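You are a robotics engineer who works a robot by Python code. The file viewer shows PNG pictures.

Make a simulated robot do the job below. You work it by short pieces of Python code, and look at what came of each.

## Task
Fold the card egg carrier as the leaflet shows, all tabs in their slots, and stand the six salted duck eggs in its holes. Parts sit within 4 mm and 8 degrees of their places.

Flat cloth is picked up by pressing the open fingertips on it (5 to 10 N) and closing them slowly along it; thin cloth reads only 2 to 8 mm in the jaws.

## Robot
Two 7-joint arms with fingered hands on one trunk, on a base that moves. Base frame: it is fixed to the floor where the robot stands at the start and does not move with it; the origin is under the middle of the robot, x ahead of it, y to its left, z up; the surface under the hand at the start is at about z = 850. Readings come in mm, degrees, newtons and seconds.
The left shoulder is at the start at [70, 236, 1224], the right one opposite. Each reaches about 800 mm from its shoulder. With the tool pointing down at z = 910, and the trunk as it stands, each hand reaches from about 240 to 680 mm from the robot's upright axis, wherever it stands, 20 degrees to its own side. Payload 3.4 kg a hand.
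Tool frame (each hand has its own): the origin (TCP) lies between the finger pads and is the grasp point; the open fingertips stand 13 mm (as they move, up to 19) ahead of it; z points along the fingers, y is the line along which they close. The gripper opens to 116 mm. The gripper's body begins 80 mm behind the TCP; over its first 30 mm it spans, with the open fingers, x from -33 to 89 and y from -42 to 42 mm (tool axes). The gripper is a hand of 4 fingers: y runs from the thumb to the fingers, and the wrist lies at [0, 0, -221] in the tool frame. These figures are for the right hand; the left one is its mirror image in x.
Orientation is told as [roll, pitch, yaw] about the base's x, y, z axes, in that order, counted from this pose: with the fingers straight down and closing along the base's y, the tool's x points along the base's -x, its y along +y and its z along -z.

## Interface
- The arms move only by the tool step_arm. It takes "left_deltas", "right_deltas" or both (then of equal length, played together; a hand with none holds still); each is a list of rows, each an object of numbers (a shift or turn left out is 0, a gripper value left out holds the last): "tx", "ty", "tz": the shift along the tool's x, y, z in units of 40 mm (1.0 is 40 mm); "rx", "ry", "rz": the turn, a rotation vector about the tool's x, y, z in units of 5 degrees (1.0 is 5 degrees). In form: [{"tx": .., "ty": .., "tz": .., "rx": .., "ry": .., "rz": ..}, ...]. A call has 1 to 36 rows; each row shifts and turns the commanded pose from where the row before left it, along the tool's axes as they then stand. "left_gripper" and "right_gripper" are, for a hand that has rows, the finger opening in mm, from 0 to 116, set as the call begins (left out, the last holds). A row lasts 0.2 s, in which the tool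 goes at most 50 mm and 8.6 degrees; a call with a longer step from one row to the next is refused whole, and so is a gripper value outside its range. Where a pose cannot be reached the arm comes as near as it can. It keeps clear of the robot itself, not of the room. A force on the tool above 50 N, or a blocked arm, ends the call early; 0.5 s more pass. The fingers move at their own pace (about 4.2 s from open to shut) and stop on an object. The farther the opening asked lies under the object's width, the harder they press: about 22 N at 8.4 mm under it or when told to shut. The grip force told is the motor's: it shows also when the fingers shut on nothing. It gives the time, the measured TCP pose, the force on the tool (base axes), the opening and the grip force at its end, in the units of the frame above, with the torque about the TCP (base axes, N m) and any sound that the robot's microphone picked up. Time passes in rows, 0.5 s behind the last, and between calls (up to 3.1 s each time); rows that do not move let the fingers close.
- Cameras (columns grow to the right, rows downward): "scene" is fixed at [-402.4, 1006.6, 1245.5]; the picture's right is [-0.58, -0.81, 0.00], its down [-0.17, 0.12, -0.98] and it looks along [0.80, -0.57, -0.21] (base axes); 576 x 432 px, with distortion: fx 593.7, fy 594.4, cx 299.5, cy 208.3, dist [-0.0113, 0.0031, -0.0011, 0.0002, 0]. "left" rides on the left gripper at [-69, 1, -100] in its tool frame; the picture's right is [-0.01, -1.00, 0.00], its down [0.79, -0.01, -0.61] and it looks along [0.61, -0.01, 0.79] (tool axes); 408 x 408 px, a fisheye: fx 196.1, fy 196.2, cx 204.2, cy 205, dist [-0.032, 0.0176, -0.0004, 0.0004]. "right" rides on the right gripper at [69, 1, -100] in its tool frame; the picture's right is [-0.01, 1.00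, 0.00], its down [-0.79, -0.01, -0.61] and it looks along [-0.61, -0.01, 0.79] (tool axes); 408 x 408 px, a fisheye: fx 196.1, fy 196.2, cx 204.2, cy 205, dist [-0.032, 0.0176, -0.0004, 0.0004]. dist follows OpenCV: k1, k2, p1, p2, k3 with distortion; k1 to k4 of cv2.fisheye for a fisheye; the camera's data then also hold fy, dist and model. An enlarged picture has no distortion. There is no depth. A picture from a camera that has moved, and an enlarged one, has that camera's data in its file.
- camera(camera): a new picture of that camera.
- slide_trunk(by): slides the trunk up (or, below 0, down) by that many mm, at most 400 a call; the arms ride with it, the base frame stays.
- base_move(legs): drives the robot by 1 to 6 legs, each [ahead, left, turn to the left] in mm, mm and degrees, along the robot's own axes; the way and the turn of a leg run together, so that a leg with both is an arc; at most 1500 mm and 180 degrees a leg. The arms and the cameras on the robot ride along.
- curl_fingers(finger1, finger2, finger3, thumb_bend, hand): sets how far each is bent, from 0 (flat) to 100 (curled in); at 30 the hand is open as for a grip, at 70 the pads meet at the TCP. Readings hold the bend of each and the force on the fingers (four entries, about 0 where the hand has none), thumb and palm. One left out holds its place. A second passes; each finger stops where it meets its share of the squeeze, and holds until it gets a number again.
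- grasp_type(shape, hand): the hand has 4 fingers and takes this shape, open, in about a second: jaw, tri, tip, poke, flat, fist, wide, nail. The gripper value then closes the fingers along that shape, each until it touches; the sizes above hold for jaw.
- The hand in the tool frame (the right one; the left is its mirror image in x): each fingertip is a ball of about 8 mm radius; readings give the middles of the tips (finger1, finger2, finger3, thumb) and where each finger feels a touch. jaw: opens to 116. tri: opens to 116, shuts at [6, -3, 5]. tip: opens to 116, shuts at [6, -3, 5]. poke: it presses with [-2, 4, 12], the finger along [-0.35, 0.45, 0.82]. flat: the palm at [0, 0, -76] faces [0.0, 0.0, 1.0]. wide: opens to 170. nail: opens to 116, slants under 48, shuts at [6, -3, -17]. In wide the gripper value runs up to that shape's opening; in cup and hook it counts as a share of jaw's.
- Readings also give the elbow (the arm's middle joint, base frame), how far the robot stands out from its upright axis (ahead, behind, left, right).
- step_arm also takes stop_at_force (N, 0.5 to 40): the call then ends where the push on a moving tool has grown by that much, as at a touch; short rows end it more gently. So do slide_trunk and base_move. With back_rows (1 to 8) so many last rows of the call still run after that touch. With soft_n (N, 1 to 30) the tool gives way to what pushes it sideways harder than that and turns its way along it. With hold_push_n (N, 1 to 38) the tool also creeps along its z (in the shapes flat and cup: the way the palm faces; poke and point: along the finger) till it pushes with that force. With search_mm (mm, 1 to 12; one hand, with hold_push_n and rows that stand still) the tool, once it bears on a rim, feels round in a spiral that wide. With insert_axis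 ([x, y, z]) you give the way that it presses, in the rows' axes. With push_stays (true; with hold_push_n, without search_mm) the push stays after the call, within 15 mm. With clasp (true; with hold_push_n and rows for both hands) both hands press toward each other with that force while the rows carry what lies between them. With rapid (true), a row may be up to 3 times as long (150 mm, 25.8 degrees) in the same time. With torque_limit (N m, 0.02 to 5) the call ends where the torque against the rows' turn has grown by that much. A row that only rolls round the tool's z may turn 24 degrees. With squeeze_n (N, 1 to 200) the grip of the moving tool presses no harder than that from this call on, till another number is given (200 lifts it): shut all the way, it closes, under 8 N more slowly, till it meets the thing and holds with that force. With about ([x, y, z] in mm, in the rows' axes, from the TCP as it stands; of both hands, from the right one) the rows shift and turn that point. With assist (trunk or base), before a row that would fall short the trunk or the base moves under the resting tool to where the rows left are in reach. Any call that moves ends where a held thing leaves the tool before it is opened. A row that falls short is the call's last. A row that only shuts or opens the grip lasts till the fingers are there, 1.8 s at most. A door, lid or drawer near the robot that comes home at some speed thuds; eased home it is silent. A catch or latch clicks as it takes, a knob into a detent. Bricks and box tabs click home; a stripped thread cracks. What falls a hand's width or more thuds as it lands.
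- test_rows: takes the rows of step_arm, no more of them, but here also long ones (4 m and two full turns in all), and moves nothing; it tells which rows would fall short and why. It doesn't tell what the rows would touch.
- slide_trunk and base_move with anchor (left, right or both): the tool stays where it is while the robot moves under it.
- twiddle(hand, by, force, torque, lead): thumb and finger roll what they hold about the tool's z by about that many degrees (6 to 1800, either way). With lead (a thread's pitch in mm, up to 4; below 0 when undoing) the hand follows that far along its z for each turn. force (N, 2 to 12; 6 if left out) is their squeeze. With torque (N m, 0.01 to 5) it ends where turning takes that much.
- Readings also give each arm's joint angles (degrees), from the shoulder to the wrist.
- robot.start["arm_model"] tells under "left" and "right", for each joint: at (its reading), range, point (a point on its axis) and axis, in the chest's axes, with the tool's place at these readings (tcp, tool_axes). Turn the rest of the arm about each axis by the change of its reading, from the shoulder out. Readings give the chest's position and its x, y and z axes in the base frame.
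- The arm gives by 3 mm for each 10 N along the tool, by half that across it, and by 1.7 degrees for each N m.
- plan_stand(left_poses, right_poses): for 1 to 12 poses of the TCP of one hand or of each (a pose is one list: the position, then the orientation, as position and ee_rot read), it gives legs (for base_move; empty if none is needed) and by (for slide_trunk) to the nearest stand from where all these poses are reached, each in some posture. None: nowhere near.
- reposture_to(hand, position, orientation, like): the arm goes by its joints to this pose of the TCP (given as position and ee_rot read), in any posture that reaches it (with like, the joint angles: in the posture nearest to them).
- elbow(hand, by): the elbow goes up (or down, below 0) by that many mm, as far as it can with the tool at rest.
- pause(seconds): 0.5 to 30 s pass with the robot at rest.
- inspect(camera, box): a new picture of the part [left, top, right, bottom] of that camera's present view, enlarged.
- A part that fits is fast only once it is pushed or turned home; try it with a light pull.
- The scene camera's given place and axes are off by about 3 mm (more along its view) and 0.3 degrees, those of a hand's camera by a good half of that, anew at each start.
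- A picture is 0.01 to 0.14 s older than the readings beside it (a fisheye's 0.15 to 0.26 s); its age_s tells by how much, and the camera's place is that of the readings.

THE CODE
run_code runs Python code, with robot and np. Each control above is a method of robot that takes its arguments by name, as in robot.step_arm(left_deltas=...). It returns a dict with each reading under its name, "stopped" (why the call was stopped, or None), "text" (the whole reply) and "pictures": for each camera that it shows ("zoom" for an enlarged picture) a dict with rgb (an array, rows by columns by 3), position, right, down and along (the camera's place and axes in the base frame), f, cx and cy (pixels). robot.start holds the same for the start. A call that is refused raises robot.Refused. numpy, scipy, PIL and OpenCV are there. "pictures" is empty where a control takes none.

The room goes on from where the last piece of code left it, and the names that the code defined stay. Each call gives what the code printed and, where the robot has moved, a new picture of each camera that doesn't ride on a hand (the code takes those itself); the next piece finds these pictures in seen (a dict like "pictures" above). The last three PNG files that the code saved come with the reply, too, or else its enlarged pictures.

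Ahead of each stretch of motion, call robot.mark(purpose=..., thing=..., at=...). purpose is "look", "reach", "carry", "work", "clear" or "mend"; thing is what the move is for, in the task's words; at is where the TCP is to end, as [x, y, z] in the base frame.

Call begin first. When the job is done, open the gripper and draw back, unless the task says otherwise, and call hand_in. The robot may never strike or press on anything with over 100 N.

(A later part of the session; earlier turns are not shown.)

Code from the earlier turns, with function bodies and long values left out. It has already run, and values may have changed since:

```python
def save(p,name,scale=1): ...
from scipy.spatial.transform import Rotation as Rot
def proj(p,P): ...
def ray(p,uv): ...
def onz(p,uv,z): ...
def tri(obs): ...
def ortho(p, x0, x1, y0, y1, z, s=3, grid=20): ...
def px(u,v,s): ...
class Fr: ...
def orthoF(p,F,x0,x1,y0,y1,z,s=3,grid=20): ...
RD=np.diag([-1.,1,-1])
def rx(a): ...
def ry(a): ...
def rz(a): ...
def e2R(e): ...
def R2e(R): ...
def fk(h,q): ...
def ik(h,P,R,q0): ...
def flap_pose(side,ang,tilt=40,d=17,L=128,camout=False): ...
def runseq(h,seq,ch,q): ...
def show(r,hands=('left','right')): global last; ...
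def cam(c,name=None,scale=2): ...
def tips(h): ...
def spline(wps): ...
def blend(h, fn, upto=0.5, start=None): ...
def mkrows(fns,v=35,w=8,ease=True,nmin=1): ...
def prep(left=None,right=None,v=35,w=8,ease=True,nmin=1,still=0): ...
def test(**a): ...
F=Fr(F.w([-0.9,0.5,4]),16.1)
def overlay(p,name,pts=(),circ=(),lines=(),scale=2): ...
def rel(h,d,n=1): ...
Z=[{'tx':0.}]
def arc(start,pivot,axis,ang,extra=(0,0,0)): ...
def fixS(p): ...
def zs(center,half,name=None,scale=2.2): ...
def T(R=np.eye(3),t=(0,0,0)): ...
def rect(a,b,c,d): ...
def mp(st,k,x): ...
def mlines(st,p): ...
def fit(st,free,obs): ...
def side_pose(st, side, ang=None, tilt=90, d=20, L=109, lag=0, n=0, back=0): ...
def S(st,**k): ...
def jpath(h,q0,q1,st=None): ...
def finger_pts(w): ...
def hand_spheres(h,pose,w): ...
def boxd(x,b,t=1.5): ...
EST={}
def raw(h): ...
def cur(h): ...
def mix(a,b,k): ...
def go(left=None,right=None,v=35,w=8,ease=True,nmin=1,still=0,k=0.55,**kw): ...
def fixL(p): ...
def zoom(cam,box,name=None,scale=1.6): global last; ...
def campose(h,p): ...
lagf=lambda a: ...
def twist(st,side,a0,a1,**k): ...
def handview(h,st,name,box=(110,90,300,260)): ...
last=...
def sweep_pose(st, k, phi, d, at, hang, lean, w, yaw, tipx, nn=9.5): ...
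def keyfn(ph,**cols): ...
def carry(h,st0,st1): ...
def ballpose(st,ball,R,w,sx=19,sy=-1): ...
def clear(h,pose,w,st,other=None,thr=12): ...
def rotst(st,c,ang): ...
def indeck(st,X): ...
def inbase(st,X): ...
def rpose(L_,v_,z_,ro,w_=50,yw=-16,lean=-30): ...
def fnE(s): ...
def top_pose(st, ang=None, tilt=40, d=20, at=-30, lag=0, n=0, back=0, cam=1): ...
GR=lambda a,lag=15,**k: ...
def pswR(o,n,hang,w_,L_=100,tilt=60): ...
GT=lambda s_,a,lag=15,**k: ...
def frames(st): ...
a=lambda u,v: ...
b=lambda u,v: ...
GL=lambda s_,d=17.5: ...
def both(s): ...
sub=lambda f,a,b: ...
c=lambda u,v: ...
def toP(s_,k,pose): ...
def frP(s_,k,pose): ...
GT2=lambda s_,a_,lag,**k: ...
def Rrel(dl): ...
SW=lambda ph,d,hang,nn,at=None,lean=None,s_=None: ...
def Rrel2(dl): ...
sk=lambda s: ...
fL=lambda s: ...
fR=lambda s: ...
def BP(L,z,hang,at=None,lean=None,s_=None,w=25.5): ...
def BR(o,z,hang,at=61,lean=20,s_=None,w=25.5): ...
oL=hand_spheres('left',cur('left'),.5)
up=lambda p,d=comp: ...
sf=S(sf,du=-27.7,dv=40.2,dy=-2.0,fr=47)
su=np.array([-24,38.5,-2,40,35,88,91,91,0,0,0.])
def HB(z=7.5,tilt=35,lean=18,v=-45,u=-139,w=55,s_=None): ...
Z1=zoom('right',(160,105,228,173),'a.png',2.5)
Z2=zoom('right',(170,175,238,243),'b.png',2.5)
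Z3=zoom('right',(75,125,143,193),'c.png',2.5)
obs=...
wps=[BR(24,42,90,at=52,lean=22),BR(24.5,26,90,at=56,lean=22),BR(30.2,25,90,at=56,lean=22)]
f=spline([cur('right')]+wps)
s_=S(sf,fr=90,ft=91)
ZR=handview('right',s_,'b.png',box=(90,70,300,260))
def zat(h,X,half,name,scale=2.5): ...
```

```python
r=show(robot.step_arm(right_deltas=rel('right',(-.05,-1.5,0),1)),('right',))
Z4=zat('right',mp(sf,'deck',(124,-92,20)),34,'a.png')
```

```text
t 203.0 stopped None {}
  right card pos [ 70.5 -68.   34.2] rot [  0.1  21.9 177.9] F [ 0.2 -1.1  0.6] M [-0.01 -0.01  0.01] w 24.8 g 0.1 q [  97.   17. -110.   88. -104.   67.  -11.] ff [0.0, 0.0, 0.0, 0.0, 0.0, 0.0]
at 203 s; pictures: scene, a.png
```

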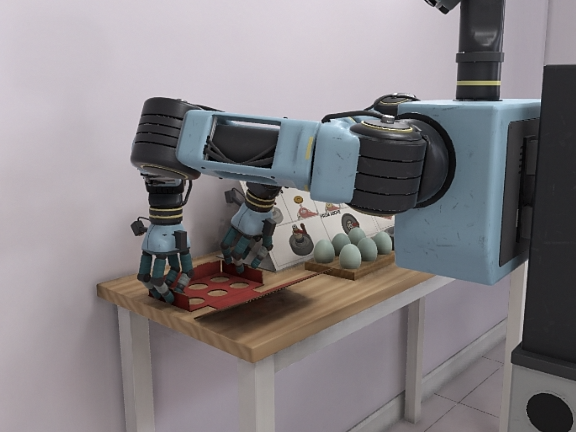

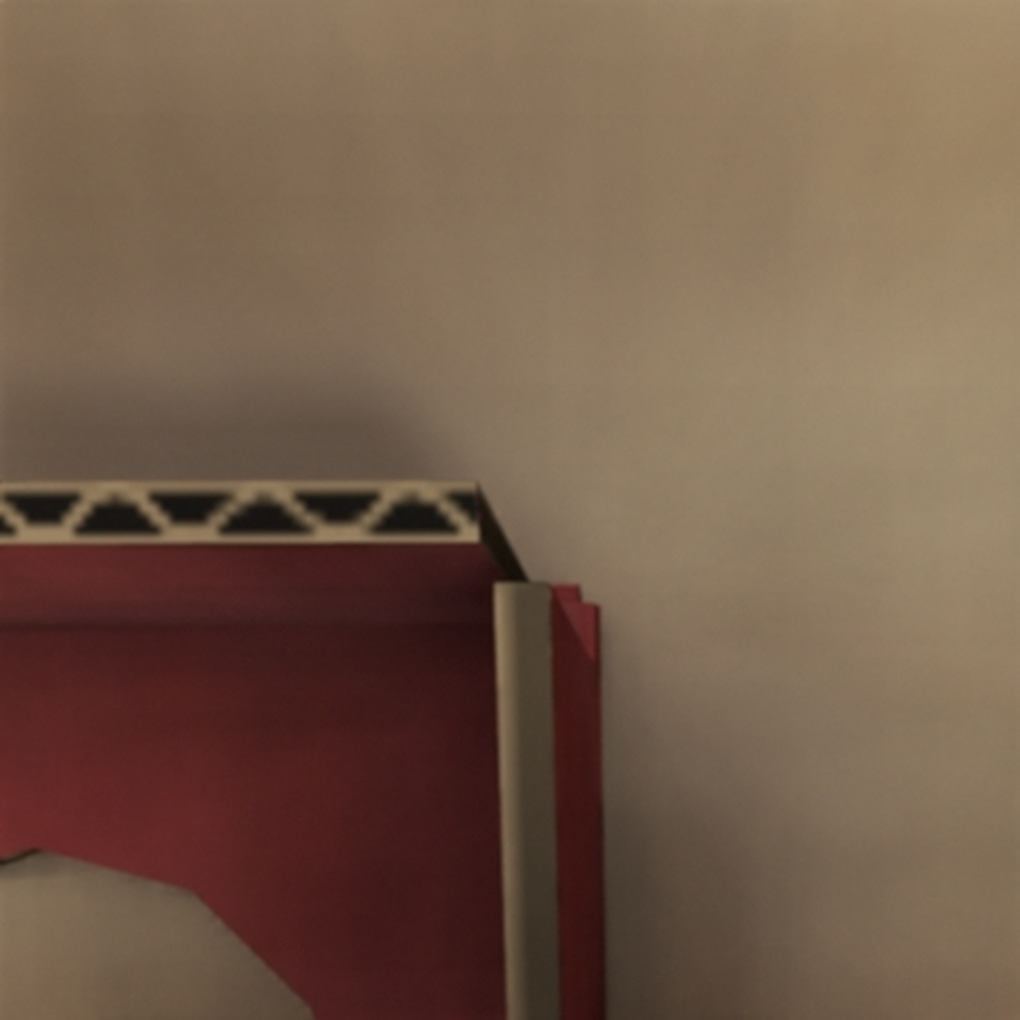

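```python
EST['right']=mix(EST['right'],raw('right'),.3)
GLn=lambda s_,**k:side_pose(s_,1,**{**dict(lag=.7,L=89.5,d=16),**k})
s0=S(sf,fl=87.5,fr=90,ft=91); print(GLn(s0)[0],R2e(GLn(s0)[1]),cur('left')[0])
def sdk(hw,h2,du=-26,dv=39,dy=-2,fl=90):
    pi=max(0,25.8-hw); return np.array([du,dv,dy,hw+pi,h2,fl,90,91,0,0,pi])
kk=keyfn([0,0,0,0,1,14,30,41],h2=[0,4,26,52,72,61,45,34],du=[-27.7,-27.5,-27,-26,-25,-24.5,-24,-24],dv=[40.2,40,39.6,39,38.5,38.5,38.5,38.5],fl=[87.5,88,90,90,90,90,90,90])
def sraise(s):
    k=kk(s); return sdk(k['ph'],k['h2'],k['du'],k['dv'],-2,k['fl'])
def HB(z=7.5,tilt=35,lean=0,v=-75,u=-139,w=55,s_=None):
    return ballpose(su if s_ is None else s_,(u,v,z+1.5),rx(lean)@ry(-tilt)@rz(90)@RD,w,19,-1)
P0,R0=cur('right')
wR=[(P0+[0,3,14],R0),(P0+[-12,5,42],R0),(np.array([-50,-48,108.]),ry(-20)@rz(150)@RD),(np.array([-165,-26,85.]),ry(-18)@rz(112)@RD),(HB(z=55,tilt=25)),HB(z=17)]
fRs=spline([cur('right')]+wR)
fL=blend('left',lambda s:GLn(sraise(s)),.2)
fR=lambda s:fRs(min(1,s))
for s in np.linspace(0,1,15): print(round(s,2),sraise(s)[[3,4,10]].round(),fL(s)[0].round(1),fR(s)[0].round(1),R2e(fR(s)[1]).round(),clear('right',fR(s),min(55,25+s*150),sraise(s),hand_spheres('left',fL(s),.5),thr=20),clear('left',fL(s),1,sraise(s),thr=15))
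r=test(left=fL,right=fR,v=30,w=8); 
```

```text
[ 75.77 131.97  18.48] [-1.8  0.  -2. ] [ 74.02 131.9   16.33]
0.0 [26.  0. 26.] [ 74.  131.9  16.3] [ 70.  -66.8  34.1] [  0.  22. 178.] {'deck': ('f30', 14.3), 'fr': ('f30', 2.0), 'table': ('f30', 17.3), 'leaflet': ('f14', 12.4)} {'deck': ('th0', 2.8), 'fl': ('th0', -2.6), 'table': ('th0', 5.8)}
0.07 [26.  1. 26.] [ 74.3 131.8  18.5] [ 68.7 -63.1  56.3] [  0.  22. 178.] {'fr': ('f30', 15.3), 'leaflet': ('f14', 16.3)} {'deck': ('th0', 3.8), 'fl': ('th0', -2.0), 'table': ('f30', 8.0)}
0.14 [26.  4. 26.] [ 73.9 131.6  22.7] [ 55.6 -61.5  78.3] [ -0.  22. 178.] {} {'deck': ('th0', 4.9), 'fl': ('th0', -1.4), 'table': ('f30', 11.4)}
0.21 [26. 13. 26.] [ 69.9 131.3  33.7] [ 29.1 -58.1  92.1] [ -2.  21. 171.] {} {'deck': ('th0', 5.5), 'fl': ('f30', -1.0)}
0.29 [26. 26. 26.] [ 60.5 131.1  47.4] [ -7.6 -53.7 102.7] [ -6.  20. 162.] {} {'deck': ('th0', 5.4), 'fl': ('f30', -1.0)}
0.36 [26. 39. 26.] [ 48.5 131.2  58.5] [-43.8 -48.9 107.8] [-10.  18. 151.] {} {'deck': ('th0', 5.4), 'fl': ('f30', -1.0)}
0.43 [26. 52. 26.] [ 34.6 131.4  66.4] [-74.6 -44.1 106.8] [-12.  15. 141.] {} {'deck': ('th0', 5.4), 'fl': ('th0', -1.0)}
0.5 [26. 65. 26.] [ 19.1 131.6  71. ] [-105.9  -38.8  102.4] [-14.  13. 132.] {} {'deck': ('th0', 5.4), 'fl': ('f30', -1.0)}
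0.57 [26. 72. 25.] [  9.5 131.8  72.3] [-134.7  -33.4   95.9] [-15.  10. 123.] {'base': ('f20', 13.1)} {'base': ('fin', 6.7), 'deck': ('th0', 5.4), 'fl': ('th0', -1.0)}
0.64 [26. 68. 20.] [  8.2 131.9  74.9] [-158.   -28.    88.2] [-16.   8. 115.] {} {'deck': ('th0', 5.4), 'fl': ('th0', -1.0)}
0.71 [26. 61. 12.] [  6.5 131.9  79. ] [-174.4  -22.6   79.6] [-18.   5. 105.] {} {'deck': ('th0', 5.4), 'fl': ('f30', -1.0)}
0.79 [26. 53.  4.] [  5.3 132.   83. ] [-188.9  -16.4   68. ] [-20.   3.  96.] {} {'deck': ('th0', 5.4), 'fl': ('th0', -1.0)}
0.86 [30. 45.  0.] [  3.9 132.   86.6] [-198.   -12.    52.7] [-23.   1.  90.] {} {'deck': ('th0', 5.4), 'fl': ('f30', -1.0)}
0.93 [36. 39.  0.] [  2.2 132.1  89.3] [-199.   -11.4   31.9] [-28.  -0.  88.] {} {'deck': ('th0', 5.4), 'fl': ('f30', -1.0)}
1.0 [41. 34.  0.] [  0.6 132.1  91.3] [-196.8  -11.5    0.7] [-35.  -0.  88.] {'base': ('th0', 9.0), 'table': ('th0', 12.0)} {'deck': ('th0', 5.4), 'fl': ('f30', -1.0)}
[19, 19] left hand would fall short: row 10, 11, 12 (row 10: joint 3, 5 at its end (1 is at the shoulder); short by 5.0 mm and 4.0 degrees; another posture of the arm reaches the last pose; with assist the robot looks for a place from which the rows are in reach)
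right hand would fall short: row 19 (row 19: the arm would meet the robot's body; short by 9.0 mm and 2.0 degrees; the last pose is in reach with the trunk moved by 100.0 mm; with assist the robot looks for a place from which the rows are in reach)
left fingertips at the last pose, as now bent (base frame): [[535.0, 585.0, 951.0], [525.0, 585.0, 914.0], [528.0, 573.0, 914.0], [538.0, 573.0, 950.0]]
right fingertips at the last pose, as now bent (base frame): [[369.0, 362.0, 837.0], [361.0, 399.0, 837.0], [394.0, 407.0, 861.0], [403.0, 370.0, 861.0]]
at 203 s; pictures: scene
```

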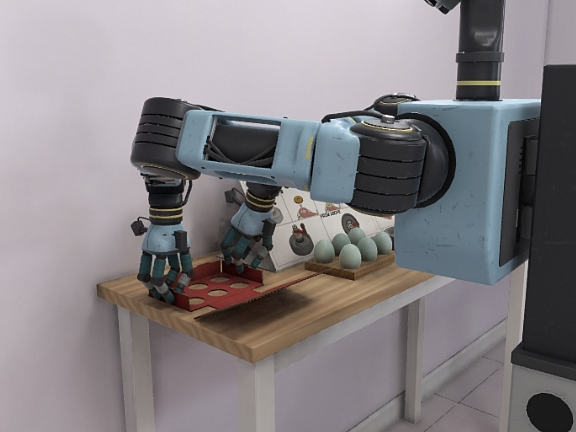

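```python
GLn=lambda s_,**k:side_pose(s_,1,**{**dict(lag=2,L=88.5,d=16),**k})
su=np.array([-13,38,-2,40,32,91,90,91,0,0,0.])
kk=keyfn([0,0,0,0,1,14,30,40],h2=[0,4,25,49,67,57,42,32],du=[-27.7,-27,-23,-18,-14.5,-13.5,-13,-13],dv=[41,41,40,39,38.5,38,38,38],fl=[91]*8)
def HB(z=7.5,tilt=28,lean=0,v=-75,u=-139,w=55,s_=None):
    return ballpose(su if s_ is None else s_,(u,v,z+1.5),rx(lean)@ry(-tilt)@rz(90)@RD,w,19,-1)
wR=[(P0+[0,3,14],R0),(P0+[-12,5,42],R0),(np.array([-45,-48,108.]),ry(-20)@rz(150)@RD),(np.array([-152,-26,85.]),ry(-18)@rz(112)@RD),(HB(z=55,tilt=23)),HB(z=19)]
fRs=spline([cur('right')]+wR)
fL=blend('left',lambda s:GLn(sraise(s)),.2)
for s in np.linspace(0,1,15): print(round(s,2),sraise(s)[[3,4,10]].round(),fL(s)[0].round(1),fR(s)[0].round(1),R2e(fR(s)[1]).round(),clear('right',fR(s),min(55,25+s*150),sraise(s),hand_spheres('left',fL(s),.5),thr=20),clear('left',fL(s),1,sraise(s),thr=15).get('base'))
r=test(left=fL,right=fR,v=30,w=8)
r=test(right=wR[2:]+[HB(z=0)],v=30,w=8)
print(clear('right',HB(),55,S(su,h1=90,h2=90),thr=25))
```

```text
0.0 [26.  0. 26.] [ 74.  131.9  16.3] [ 70.  -66.8  34.1] [  0.  22. 178.] {'deck': ('f30', 14.3), 'fr': ('f30', 1.2), 'table': ('f30', 17.3), 'leaflet': ('f14', 12.4)} None
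0.07 [26.  1. 26.] [ 74.1 131.8  18.5] [ 68.8 -63.2  56. ] [  0.  22. 178.] {'fr': ('f30', 14.3), 'leaflet': ('f14', 16.2)} None
0.14 [26.  4. 26.] [ 73.7 131.7  22.7] [ 56.  -61.5  77.9] [ -0.  22. 178.] {} None
0.21 [26. 13. 26.] [ 71.  131.3  33.1] [ 31.3 -58.3  91.6] [ -2.  21. 172.] {} None
0.29 [26. 25. 26.] [ 64.5 131.   46. ] [ -3.1 -53.9 102.3] [ -6.  20. 162.] {} None
0.36 [26. 37. 26.] [ 55.7 130.9  56.5] [-37.3 -49.2 107.7] [-10.  18. 151.] {} None
0.43 [26. 49. 26.] [ 45.5 130.9  64.1] [-65.7 -44.5 107. ] [-12.  15. 141.] {} None
0.5 [26. 61. 26.] [ 33.4 131.1  69.1] [-94.  -39.3 102.9] [-14.  13. 133.] {} None
0.57 [26. 67. 25.] [ 26.  131.2  70.9] [-120.4  -33.9   96.6] [-15.  10. 124.] {'base': ('f20', 11.9)} None
0.64 [26. 64. 20.] [ 24.6 130.9  73.7] [-142.8  -28.6   89.1] [-16.   8. 116.] {} None
0.71 [26. 57. 12.] [ 22.3 130.8  77.9] [-159.9  -23.4   80.9] [-17.   5. 106.] {} None
0.79 [26. 49.  4.] [ 20.4 130.9  82. ] [-175.7  -17.3   69.9] [-19.   3.  97.] {} None
0.86 [30. 42.  0.] [ 18.4 131.   85.6] [-186.5  -12.8   55.5] [-21.   1.  90.] {} None
0.93 [36. 36.  0.] [ 16.7 131.   88.1] [-188.5  -11.9   36.3] [-24.  -0.  88.] {} None
1.0 [40. 32.  0.] [ 15.5 131.1  89.9] [-187.5  -11.9    6.7] [-28.   0.  88.] {'base': ('f30', 11.0), 'table': ('f30', 14.0)} None
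[18, 18] left hand would fall short: row 10, 11, 13 (row 10: joint 3, 5 at its end (1 is at the shoulder); short by 3.0 mm and 3.0 degrees; another posture of the arm reaches the last pose; with assist the robot looks for a place from which the rows are in reach)
left fingertips at the last pose, as now bent (base frame): [[550.0, 589.0, 949.0], [538.0, 589.0, 913.0], [541.0, 576.0, 913.0], [553.0, 577.0, 948.0]]
right fingertips at the last pose, as now bent (base frame): [[377.0, 363.0, 845.0], [368.0, 400.0, 845.0], [404.0, 409.0, 865.0], [413.0, 373.0, 864.0]]
[17] every row is in reach
right fingertips at the last pose, as now bent (base frame): [[377.0, 364.0, 827.0], [368.0, 401.0, 826.0], [403.0, 409.0, 846.0], [413.0, 373.0, 845.0]]
{'base': ('th0', -0.5), 'deck': ('f32', 4.0), 'fr': ('th0', 15.4), 'ft': ('f30', 1.9), 'table': ('th0', 2.5)}
at 203 s; pictures: scene
```

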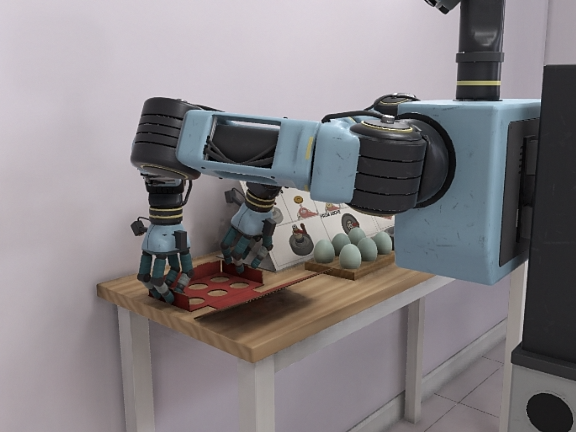

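```python
su=np.array([-13,38,-2,41,30,87,90,91,0,0,0.])
kk=keyfn([0,0,0,0,1,14,30,41],h2=[0,4,25,48,65,54,39,30],du=[-27.7,-27,-23,-18,-14.5,-13.5,-13,-13],dv=[41,41,40,39,38.5,38,38,38],fl=[91,90,88,86.5,86,86,86.5,87])
fL0=blend('left',lambda s:GLn(sraise(s)),.2)
fL=lambda s:(fL0(s)[0]+[0,0,9.5*min(1,s/.06)],fL0(s)[1])
rows=prep(fL,fR,30,8,True,20,0)
rows['right_deltas']=rel('right',(-.04,-1.1,0),1)+Z+rel('right',(0.1,3,0),1)+rows['right_deltas']; rows['left_deltas']=Z*3+rows['left_deltas']
print(len(rows['left_deltas']),robot.test_rows(**rows)['text'])
r=test(left=fL0,right=fR,v=30,w=8)
for x in rows['left_deltas'][:10]: print({k:round(v_,2) for k,v_ in x.items()})
```

```text
23 left hand would fall short: row 14, 15, 21 (row 14: joint 3, 5 at its end (1 is at the shoulder); short by 5.0 mm and 4.0 degrees; another posture of the arm reaches the last pose; with assist the robot looks for a place from which the rows are in reach)
left fingertips at the last pose, as now bent (base frame): [[551.0, 590.0, 959.0], [539.0, 590.0, 923.0], [541.0, 577.0, 923.0], [553.0, 578.0, 958.0]]
right fingertips at the last pose, as now bent (base frame): [[376.0, 366.0, 846.0], [367.0, 403.0, 845.0], [403.0, 411.0, 865.0], [413.0, 375.0, 864.0]]
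[18, 18] left hand would fall short: row 10, 11, 17 (row 10: joint 5 at its end (1 is at the shoulder); short by 7.0 mm and 6.0 degrees; another posture of the arm reaches the last pose; with assist the robot looks for a place from which the rows are in reach)
left fingertips at the last pose, as now bent (base frame): [[551.0, 590.0, 949.0], [539.0, 590.0, 913.0], [541.0, 577.0, 913.0], [554.0, 578.0, 948.0]]
right fingertips at the last pose, as now bent (base frame): [[377.0, 364.0, 845.0], [368.0, 401.0, 845.0], [403.0, 409.0, 865.0], [413.0, 373.0, 864.0]]
{'tx': 0.0}
{'tx': 0.0}
{'tx': 0.0}
{'tx': -0.0, 'ty': 0.01, 'tz': -0.16, 'rx': 0.04, 'ry': -0.07, 'rz': 0.12}
{'tx': 0.0, 'ty': 0.01, 'tz': -0.16, 'rx': 0.1, 'ry': -0.34, 'rz': 0.19}
{'tx': 0.01, 'ty': 0.01, 'tz': -0.14, 'rx': 0.17, 'ry': -0.83, 'rz': 0.23}
{'tx': 0.04, 'ty': 0.0, 'tz': -0.21, 'rx': 0.16, 'ry': -1.36, 'rz': 0.08}
{'tx': 0.04, 'ty': 0.0, 'tz': -0.2, 'rx': 0.12, 'ry': -1.37, 'rz': -0.02}
{'tx': 0.04, 'ty': -0.0, 'tz': -0.19, 'rx': 0.11, 'ry': -1.37, 'rz': -0.0}
{'tx': 0.04, 'ty': -0.0, 'tz': -0.19, 'rx': 0.1, 'ry': -1.37, 'rz': 0.01}
at 203 s; pictures: scene
```

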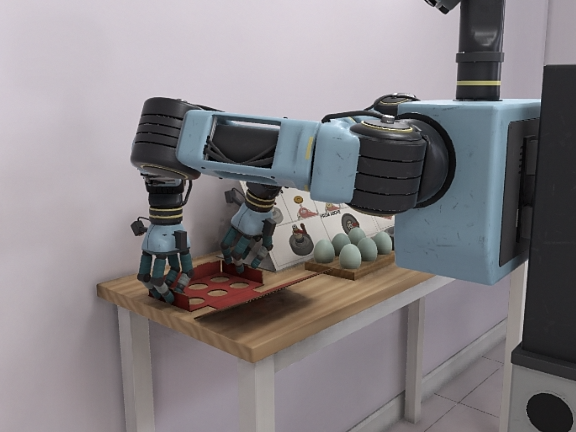

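```python
def mk(fl_,dy_,h2m,dye,hwe=41,h2e=31):
    kk=keyfn([0,0,0,0,1,14,30,hwe],h2=[0,4,25,49,h2m,h2m-11,h2m-26,h2e],du=[-27.7,-27,-23,-18,-14.5,-13.5,-13,-13],dv=[41,41,40,39,38.5,38,38,38],fl=[91,91,(91+fl_)/2]+[fl_]*5,dy=[-2,-1.5,(dy_-2)/2,dy_,dy_,dy_,(dy_+dye)/2,dye])
    def g(s):
        k=kk(s); return sdk(k['ph'],k['h2'],k['du'],k['dv'],k['dy'],k['fl'])
    return g
for args in ((91,0,67,0),(91,2,67,1),(94,0,67,0),(94,2,69,1)):
    g=mk(*args); f0=blend('left',lambda s:GLn(g(s)),.2)
    print(args,robot.test_rows(**prep(f0,None,30,7,True,22,0))['text'].split('\n')[0][:150])
```

```text
(91, 0, 67, 0) left hand would fall short: row 19, 20 (row 19: joint 3, 5 at its end (1 is at the shoulder); short by 4.0 mm and 4.0 degrees; another posture of the 
(91, 2, 67, 1) left hand would fall short: row 20, 22 (row 20: joint 3, 5 at its end (1 is at the shoulder); short by 4.0 mm and 3.0 degrees; another posture of the 
(94, 0, 67, 0) left hand would fall short: row 20 (row 20: joint 3, 5 at its end (1 is at the shoulder); short by 5.0 mm and 4.0 degrees; another posture of the arm 
(94, 2, 69, 1) left hand would fall short: row 20 (row 20: joint 3, 5 at its end (1 is at the shoulder); short by 3.0 mm and 3.0 degrees; another posture of the arm
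at 203 s; pictures: scene
```

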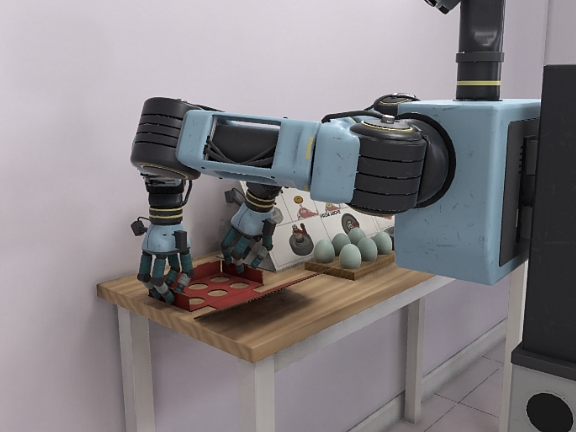

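```python
g=mk(92,1.5,67,1,39,29); su=g(1); print(su)
fL0=blend('left',lambda s:GLn(g(s)),.2)
fL=lambda s:(fL0(s)[0]+[0,0,9.5*min(1,s/.06)],fL0(s)[1])
wR=[(P0+[0,2,14],R0),(P0+[-12,4,42],R0),(np.array([-45,-48,108.]),ry(-20)@rz(150)@RD),(np.array([-152,-26,88.]),ry(-18)@rz(112)@RD),up(HB(z=55,tilt=23),np.array([0,-1.5,0])),up(HB(z=19),np.array([0,-1.5,0]))]
fRs=spline([cur('right')]+wR)
rows=prep(fL,fR,30,7,True,22,0)
rows['right_deltas']=rel('right',(-.04,-1.1,0),1)+Z+rel('right',(0.1,3,0),1)+rows['right_deltas']; rows['left_deltas']=Z*3+rows['left_deltas']
t1=robot.test_rows(**rows)['text']; t2=robot.test_rows(**prep(fL0,None,30,7,True,22,0))['text']; print(len(rows['left_deltas']),t1,t2)
```

```text
[-13.  38.   1.  39.  29.  92.  90.  91.   0.   0.   0.]
25 every row is in reach
left fingertips at the last pose, as now bent (base frame): [[551.0, 591.0, 957.0], [537.0, 589.0, 922.0], [540.0, 577.0, 922.0], [555.0, 579.0, 956.0]]
right fingertips at the last pose, as now bent (base frame): [[383.0, 356.0, 845.0], [373.0, 392.0, 844.0], [408.0, 403.0, 865.0], [419.0, 367.0, 864.0]] left hand would fall short: row 20 (row 20: joint 3, 5 at its end (1 is at the shoulder); short by 7.0 mm and 3.0 degrees; another posture of the arm reaches the last pose; with assist the robot looks for a place from which the rows are in reach)
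left fingertips at the last pose, as now bent (base frame): [[550.0, 591.0, 948.0], [536.0, 590.0, 912.0], [540.0, 577.0, 912.0], [554.0, 580.0, 947.0]]
at 203 s; pictures: scene
```

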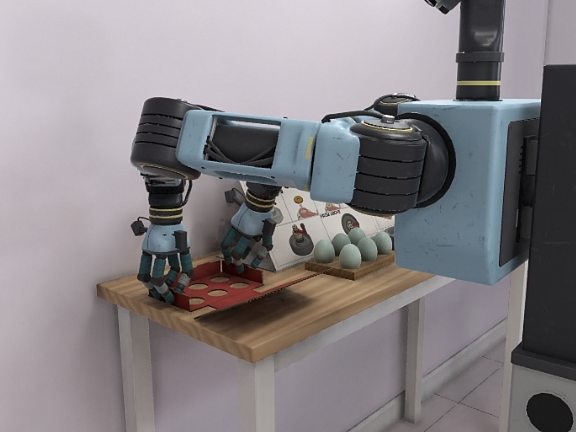

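```python
robot.mark(purpose='work',thing='deck and back wall of the egg carrier',at=F.w(fL0(1)[0]).tolist())
r=show(robot.step_arm(**rows,right_gripper=None) if False else robot.step_arm(**rows)); EST['left']=raw('left'); EST['right']=raw('right')
print(fL0(1)[0],HB(z=19)[0])
ZR=handview('right',su,'b.png',box=(40,40,300,280))
ZL=handview('left',su,'c.png',box=(170,80,400,300))
Zs=zs([-50,30,70],105); overlay(Zs,'a.png',lines=mlines(su,Zs),scale=2.2)
```

```text
t 208.6 stopped None {}
  left card pos [ 19.1 132.7  88.4] rot [  4.5 -65.4   1.4] F [-0.02 -1.14  0.2 ] M [-0.02 -0.    0.  ] w 4.4 g 20.0 q [ 121.   27. -146.  134. -162.   80.   46.] ff [17.9, 18.1, 18.8, 0.0, 17.3, 0.1]
  right card pos [-183.1  -20.2    7.7] rot [-27.8   0.   90.9] F [-4.28  1.03  1.2 ] M [ 0.    0.05 -0.08] w 25.2 g 0.0 q [  98.    3. -114.  130. -122.   85.  132.] ff [2.7, 0.4, 0.0, 0.0, 0.1, 0.1]
[ 15.95 132.18  89.11] [-184.69  -21.01    6.75]
campose [-182.6  -20.2    6.4]
campose [ 20.2 133.7  90.2]
at 209 s; pictures: scene, b.png, c.png, a.png
```

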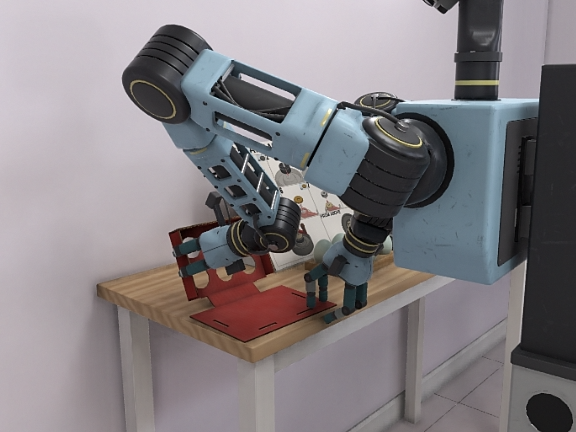

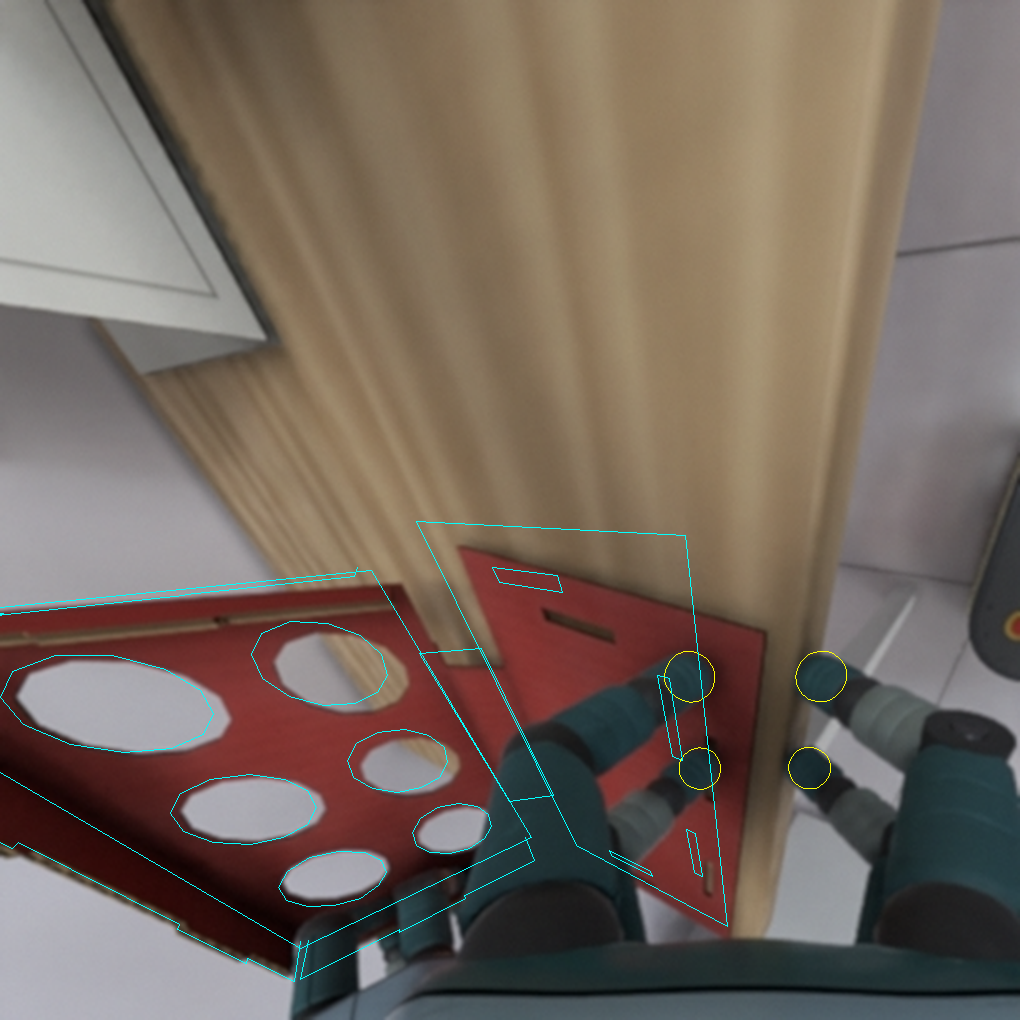

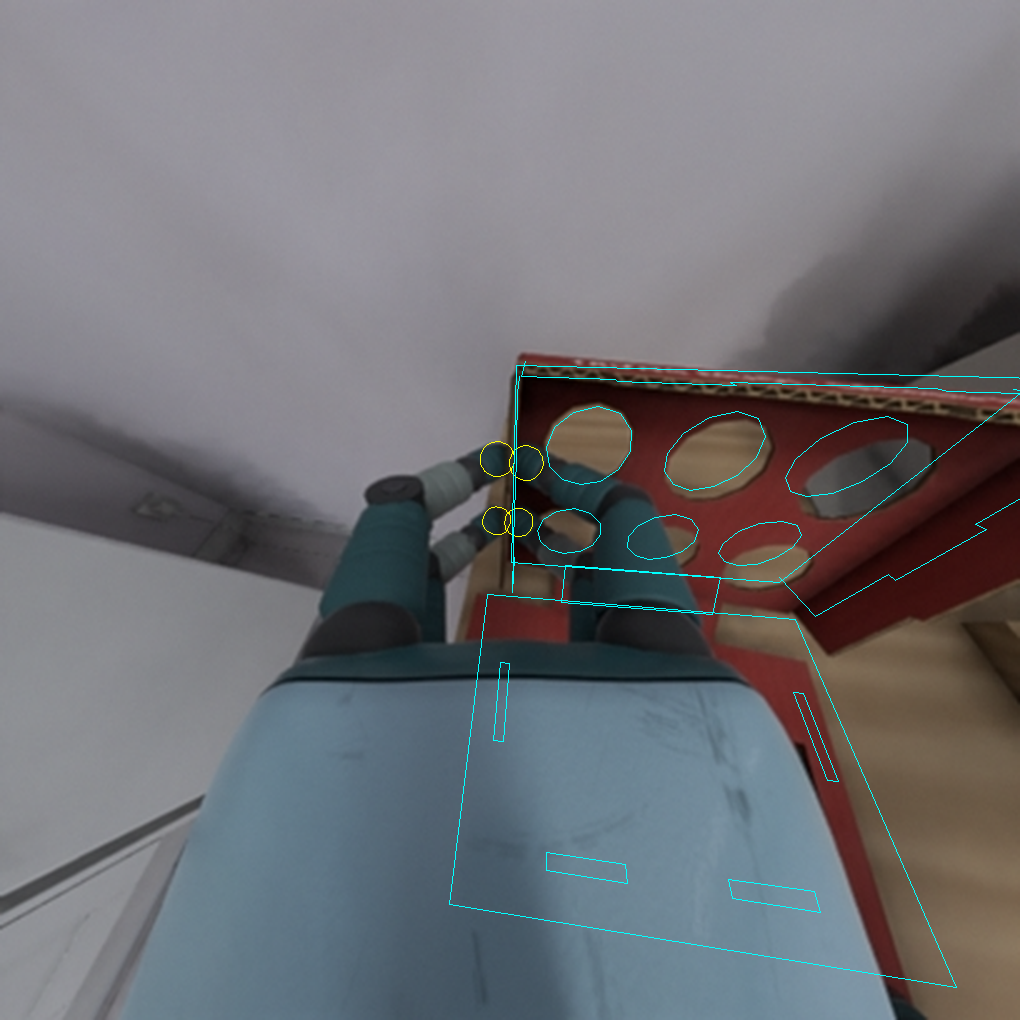

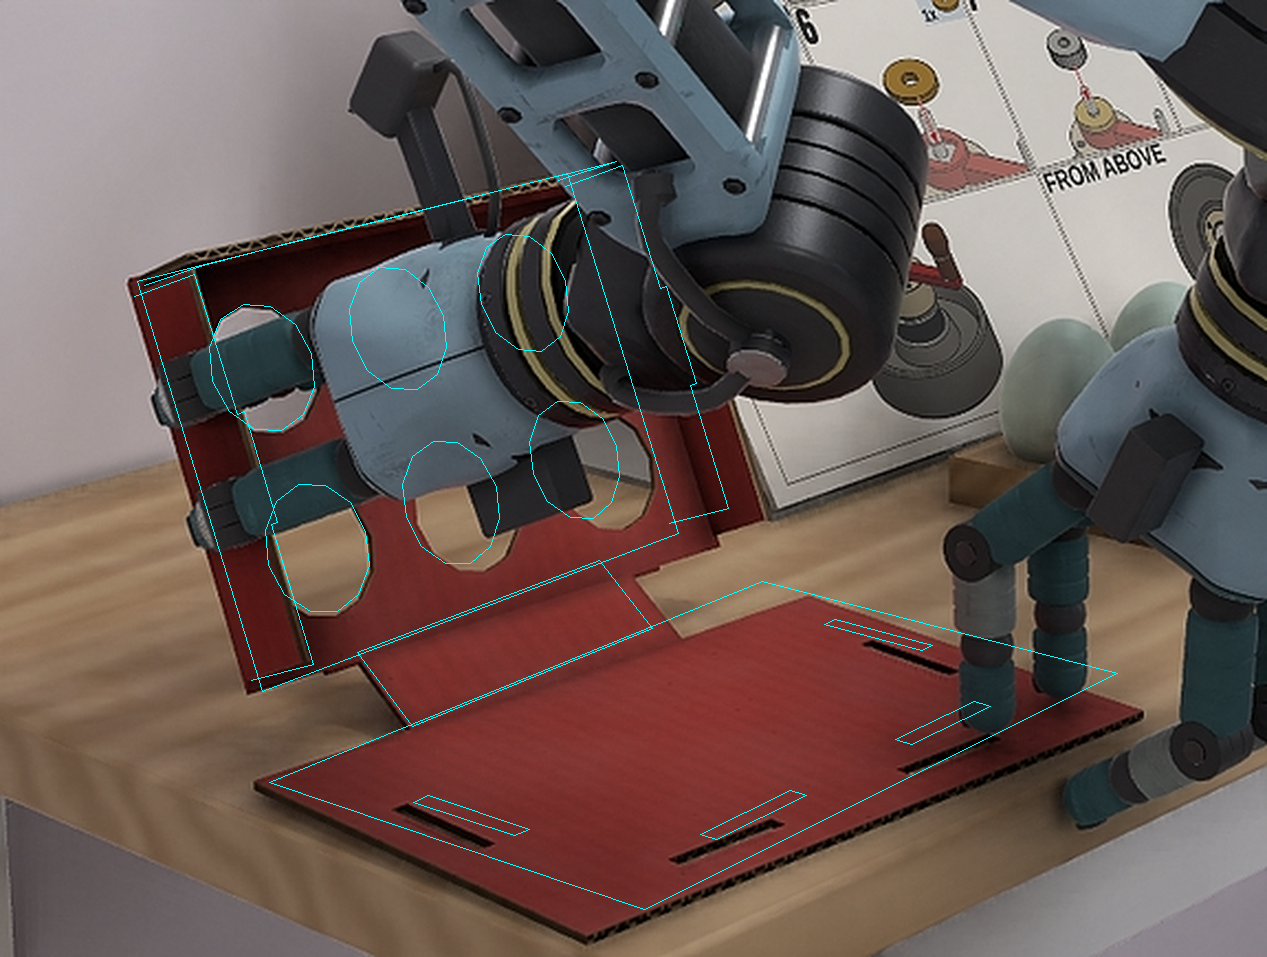

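```python
obs=[(Zs,'base',(0,112.5,1.5),a(254,781)),(Zs,'base',(0,-112.5,1.5),a(812,595)),(Zs,'base',(-146,-112.5,1.5),a(1143,710)),(Zs,'base',(-146,112.5,1.5),a(587,935)),
(Zs,'base',(0,55,1.5),a(408,727)),(Zs,'base',(0,-55,1.5),a(682,638)),(Zs,'wall',(29.7,55,1.5),a(361,663)),(Zs,'wall',(29.7,-55,1.5),a(633,578)),(Zs,'fr',(4,-28.4,1.5),a(763,520)),(Zs,'fl',(4,28.4,-1.5),a(308,667)),(Zs,'fl',(124,28.4,-1.5),a(193,269)),
(ZR,'base',(0,-112.5,1.5),c(459,546)),(ZR,'base',(-146,-112.5,1.5),c(763,631)),(ZR,'base',(-146,112.5,1.5),c(726,938)),(ZR,'base',(0,-55,1.5),c(503,668)),(ZR,'deck',(35,0,1.5),c(410,764)),(ZR,'deck',(93,0,1.5),c(254,810)),(ZR,'deck',(93,58,1.5),c(335,880)),(ZR,'deck',(0,-96,0),c(402,583)),(ZR,'fr',(4,-28.4,0),c(404,604)),
(ZL,'base',(0,-112.5,1.5),c(806,661)),(ZL,'fr',(4,-28.4,1.5),c(830,654)),(ZL,'deck',(93,58,1.5),c(591,444)),(ZL,'deck',(93,0,1.5),c(718,456)),(ZL,'deck',(93,-58,1.5),c(867,479))]
sa=fit(S(su,dy=-7,du=-28,fl=100),[0,1,2,3,4,5,6,8,9,10],obs)
print(mp(sa,'base',[(0,112.5,-1.5),(0,-112.5,-1.5),(-146,-112.5,-1.5),(-146,112.5,-1.5)]).round(1))
print(tips('right').round(1), last.get('right_touch'))
print(inbase(sa,tips('right')).round(1))
M=frames(sa)['fl']; print(((tips('left')-M[:3,3])@M[:3,:3]).round(1))
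Pn,Rn=GLn(sa,lag=0); P,R=cur('left'); print((P-Pn).round(1),Rot.from_matrix(Rn.T@R).as_rotvec(degrees=True).round(1))
overlay(Zs,'a.png',lines=mlines(sa,Zs),scale=2.2)
```

```text
fit [-25.   43.9  -6.   34.2  29.7  98.2  90.4  91.    2.4   0.3  -1.2] res mm [-0.8 -1.2 -1.4  0.7 -1.6  2.1 -2.3  0.3  0.3 -0.3 -0.6  0.1 -0.2 -2.8
 -0.4 -2.   0.5  0.1 -0.7 -2.8 -0.2 -0.4 -3.4 -1.6  0.1  0.6  0.3  2.2
 -0.5 -0.1  0.3  3.6 -0.1  1.2 -0.5 -3.6 -2.7 -2.2 -8.8  0.7 -0.7 -0.2
 -4.   2.9  1.   3.6  0.9  7.7 -4.3  7.1]
[[ -13.3  155.7   -0. ]
 [ -36.6  -68.    -1.2]
 [-181.8  -52.9   -4.3]
 [-158.5  170.9   -3.2]]
[[-200.1  -39.4   -6.9]
 [-200.5   -1.5   -6.1]
 [-163.    -1.1   13.7]
 [-162.7  -39.1   12.7]] [[19.2, 17.0, 7.3], [-18.1, 13.6, 7.7], None, None]
[[-165.6 -101.    -3.6]
 [-170.   -63.4   -3. ]
 [-132.3  -59.    16. ]
 [-128.   -96.8   15.1]]
[[87.1 17.5 -9.2]
 [48.1 15.9 -8.4]
 [49.2 17.   4.3]
 [86.1 17.   4.3]]
[-0.5  1.8 -1.6] [-2.9  0.2 -3.3]
at 209 s; pictures: a.png
```

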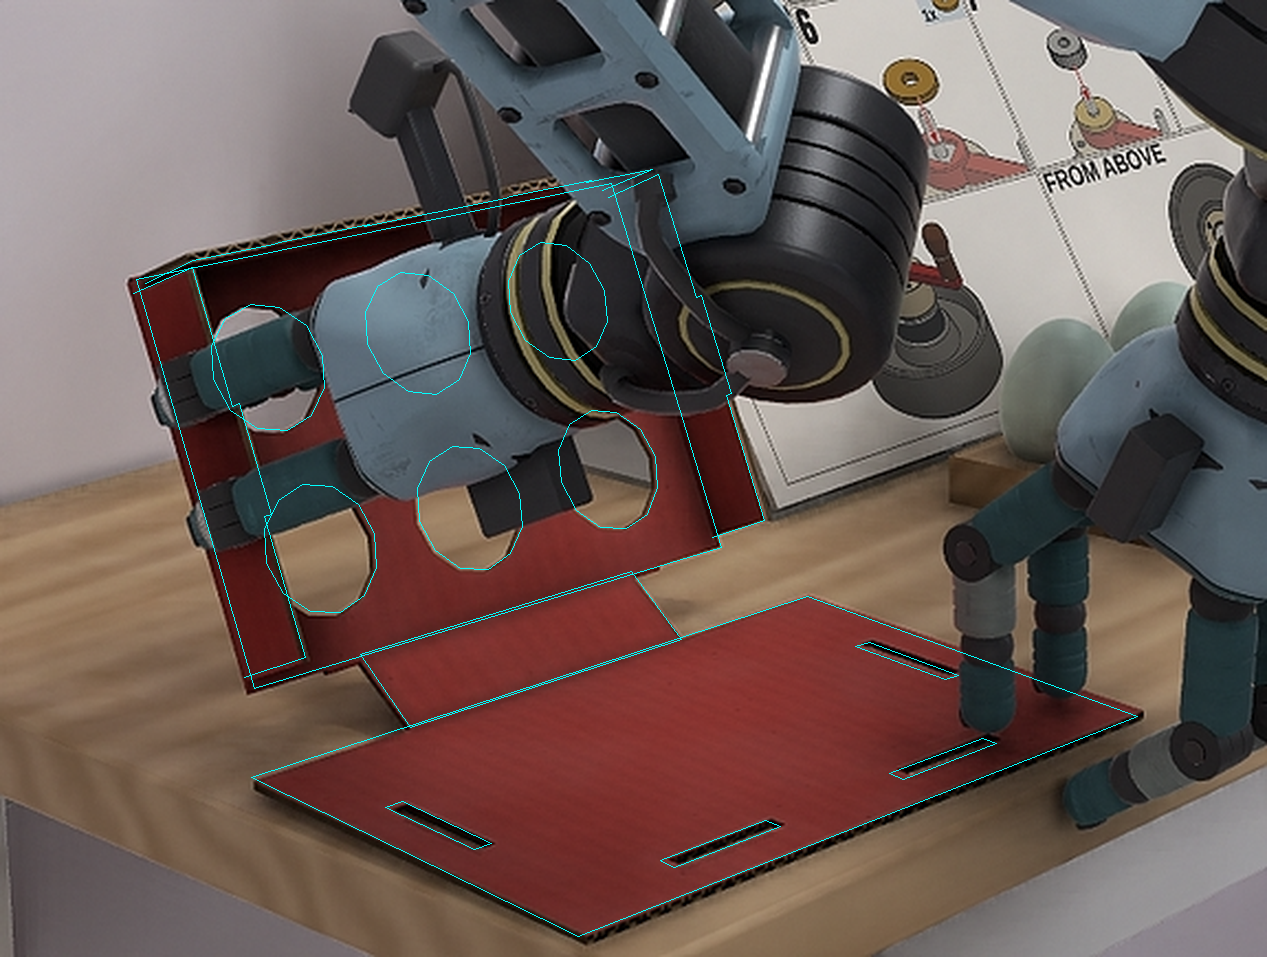

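```python
sa=S(sa,dy=-6.3,du=-25.5,dv=43.5); sa[8:]=0; sa[3]=36
su=S(sa,du=-12.5,dv=37,dy=-2.5)
fL=carry('left',sa,su)
P,R=cur('right'); wR=[(P+[-3,2,2],R),HB(z=18)]
r=test(left=fL,right=wR,v=8,w=4,nmin=7); print(fL(1)[0],R2e(fL(1)[1]))
assert 'every row' in r['text']
robot.mark(purpose='reach',thing='base of the egg carrier',at=F.w(HB()[0]).tolist())
r=go(left=fL,right=wR,v=8,w=4,nmin=7,right_gripper=55)
ZR=handview('right',su,'b.png',box=(40,100,300,300))
Zs=zs([-50,30,70],105); overlay(Zs,'a.png',lines=mlines(su,Zs),scale=2.2)
print(inbase(su,tips('right')).round(1))
```

```text
[7, 7] every row is in reach
left fingertips at the last pose, as now bent (base frame): [[561.0, 590.0, 957.0], [547.0, 585.0, 922.0], [551.0, 574.0, 922.0], [566.0, 578.0, 956.0]]
right fingertips at the last pose, as now bent (base frame): [[375.0, 363.0, 842.0], [367.0, 401.0, 842.0], [402.0, 409.0, 863.0], [412.0, 372.0, 862.0]]
[ 26.14 128.93  88.4 ] [  4.5 -65.4   5.2]
t 210.9 stopped None {}
  left card pos [ 26.8 127.   90.7] rot [  4.3 -65.1   4.9] F [-0.19  0.06  0.3 ] M [0.03 0.02 0.  ] w 4.4 g 20.4 q [ 119.   25. -143.  132. -157.   82.   46.] ff [17.8, 18.3, 18.2, 0.0, 17.7, 0.1]
  right card pos [-187.4  -13.3    3.9] rot [-27.8   0.   87.5] F [-0.01  0.32 -0.4 ] M [0.   0.01 0.01] w 54.9 g 0.2 q [  96.    0. -113.  128. -121.   88.  136.] ff [0.0, 0.0, 0.1, 0.1, 0.1, 0.1]
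    left aim [ 26.1 128.9  88.4] off [ 0.6 -1.9  2.3]
    right aim [-187.5  -11.4    5.7] off [ 0.  -1.9 -1.8]
    left_touch [[-18.1, 0.7, 3.2], [18.8, 3.3, 3.0], [18.4, 0.1, 4.0], [-19.5, -1.4, 3.2]]
campose [-187.4  -12.3    3.2]
[[-200.8  -76.3  -14.7]
 [-202.2  -37.9  -15.3]
 [-140.1  -37.3   19.2]
 [-138.6  -75.3   18.7]]
at 211 s; pictures: scene, b.png, a.png
```

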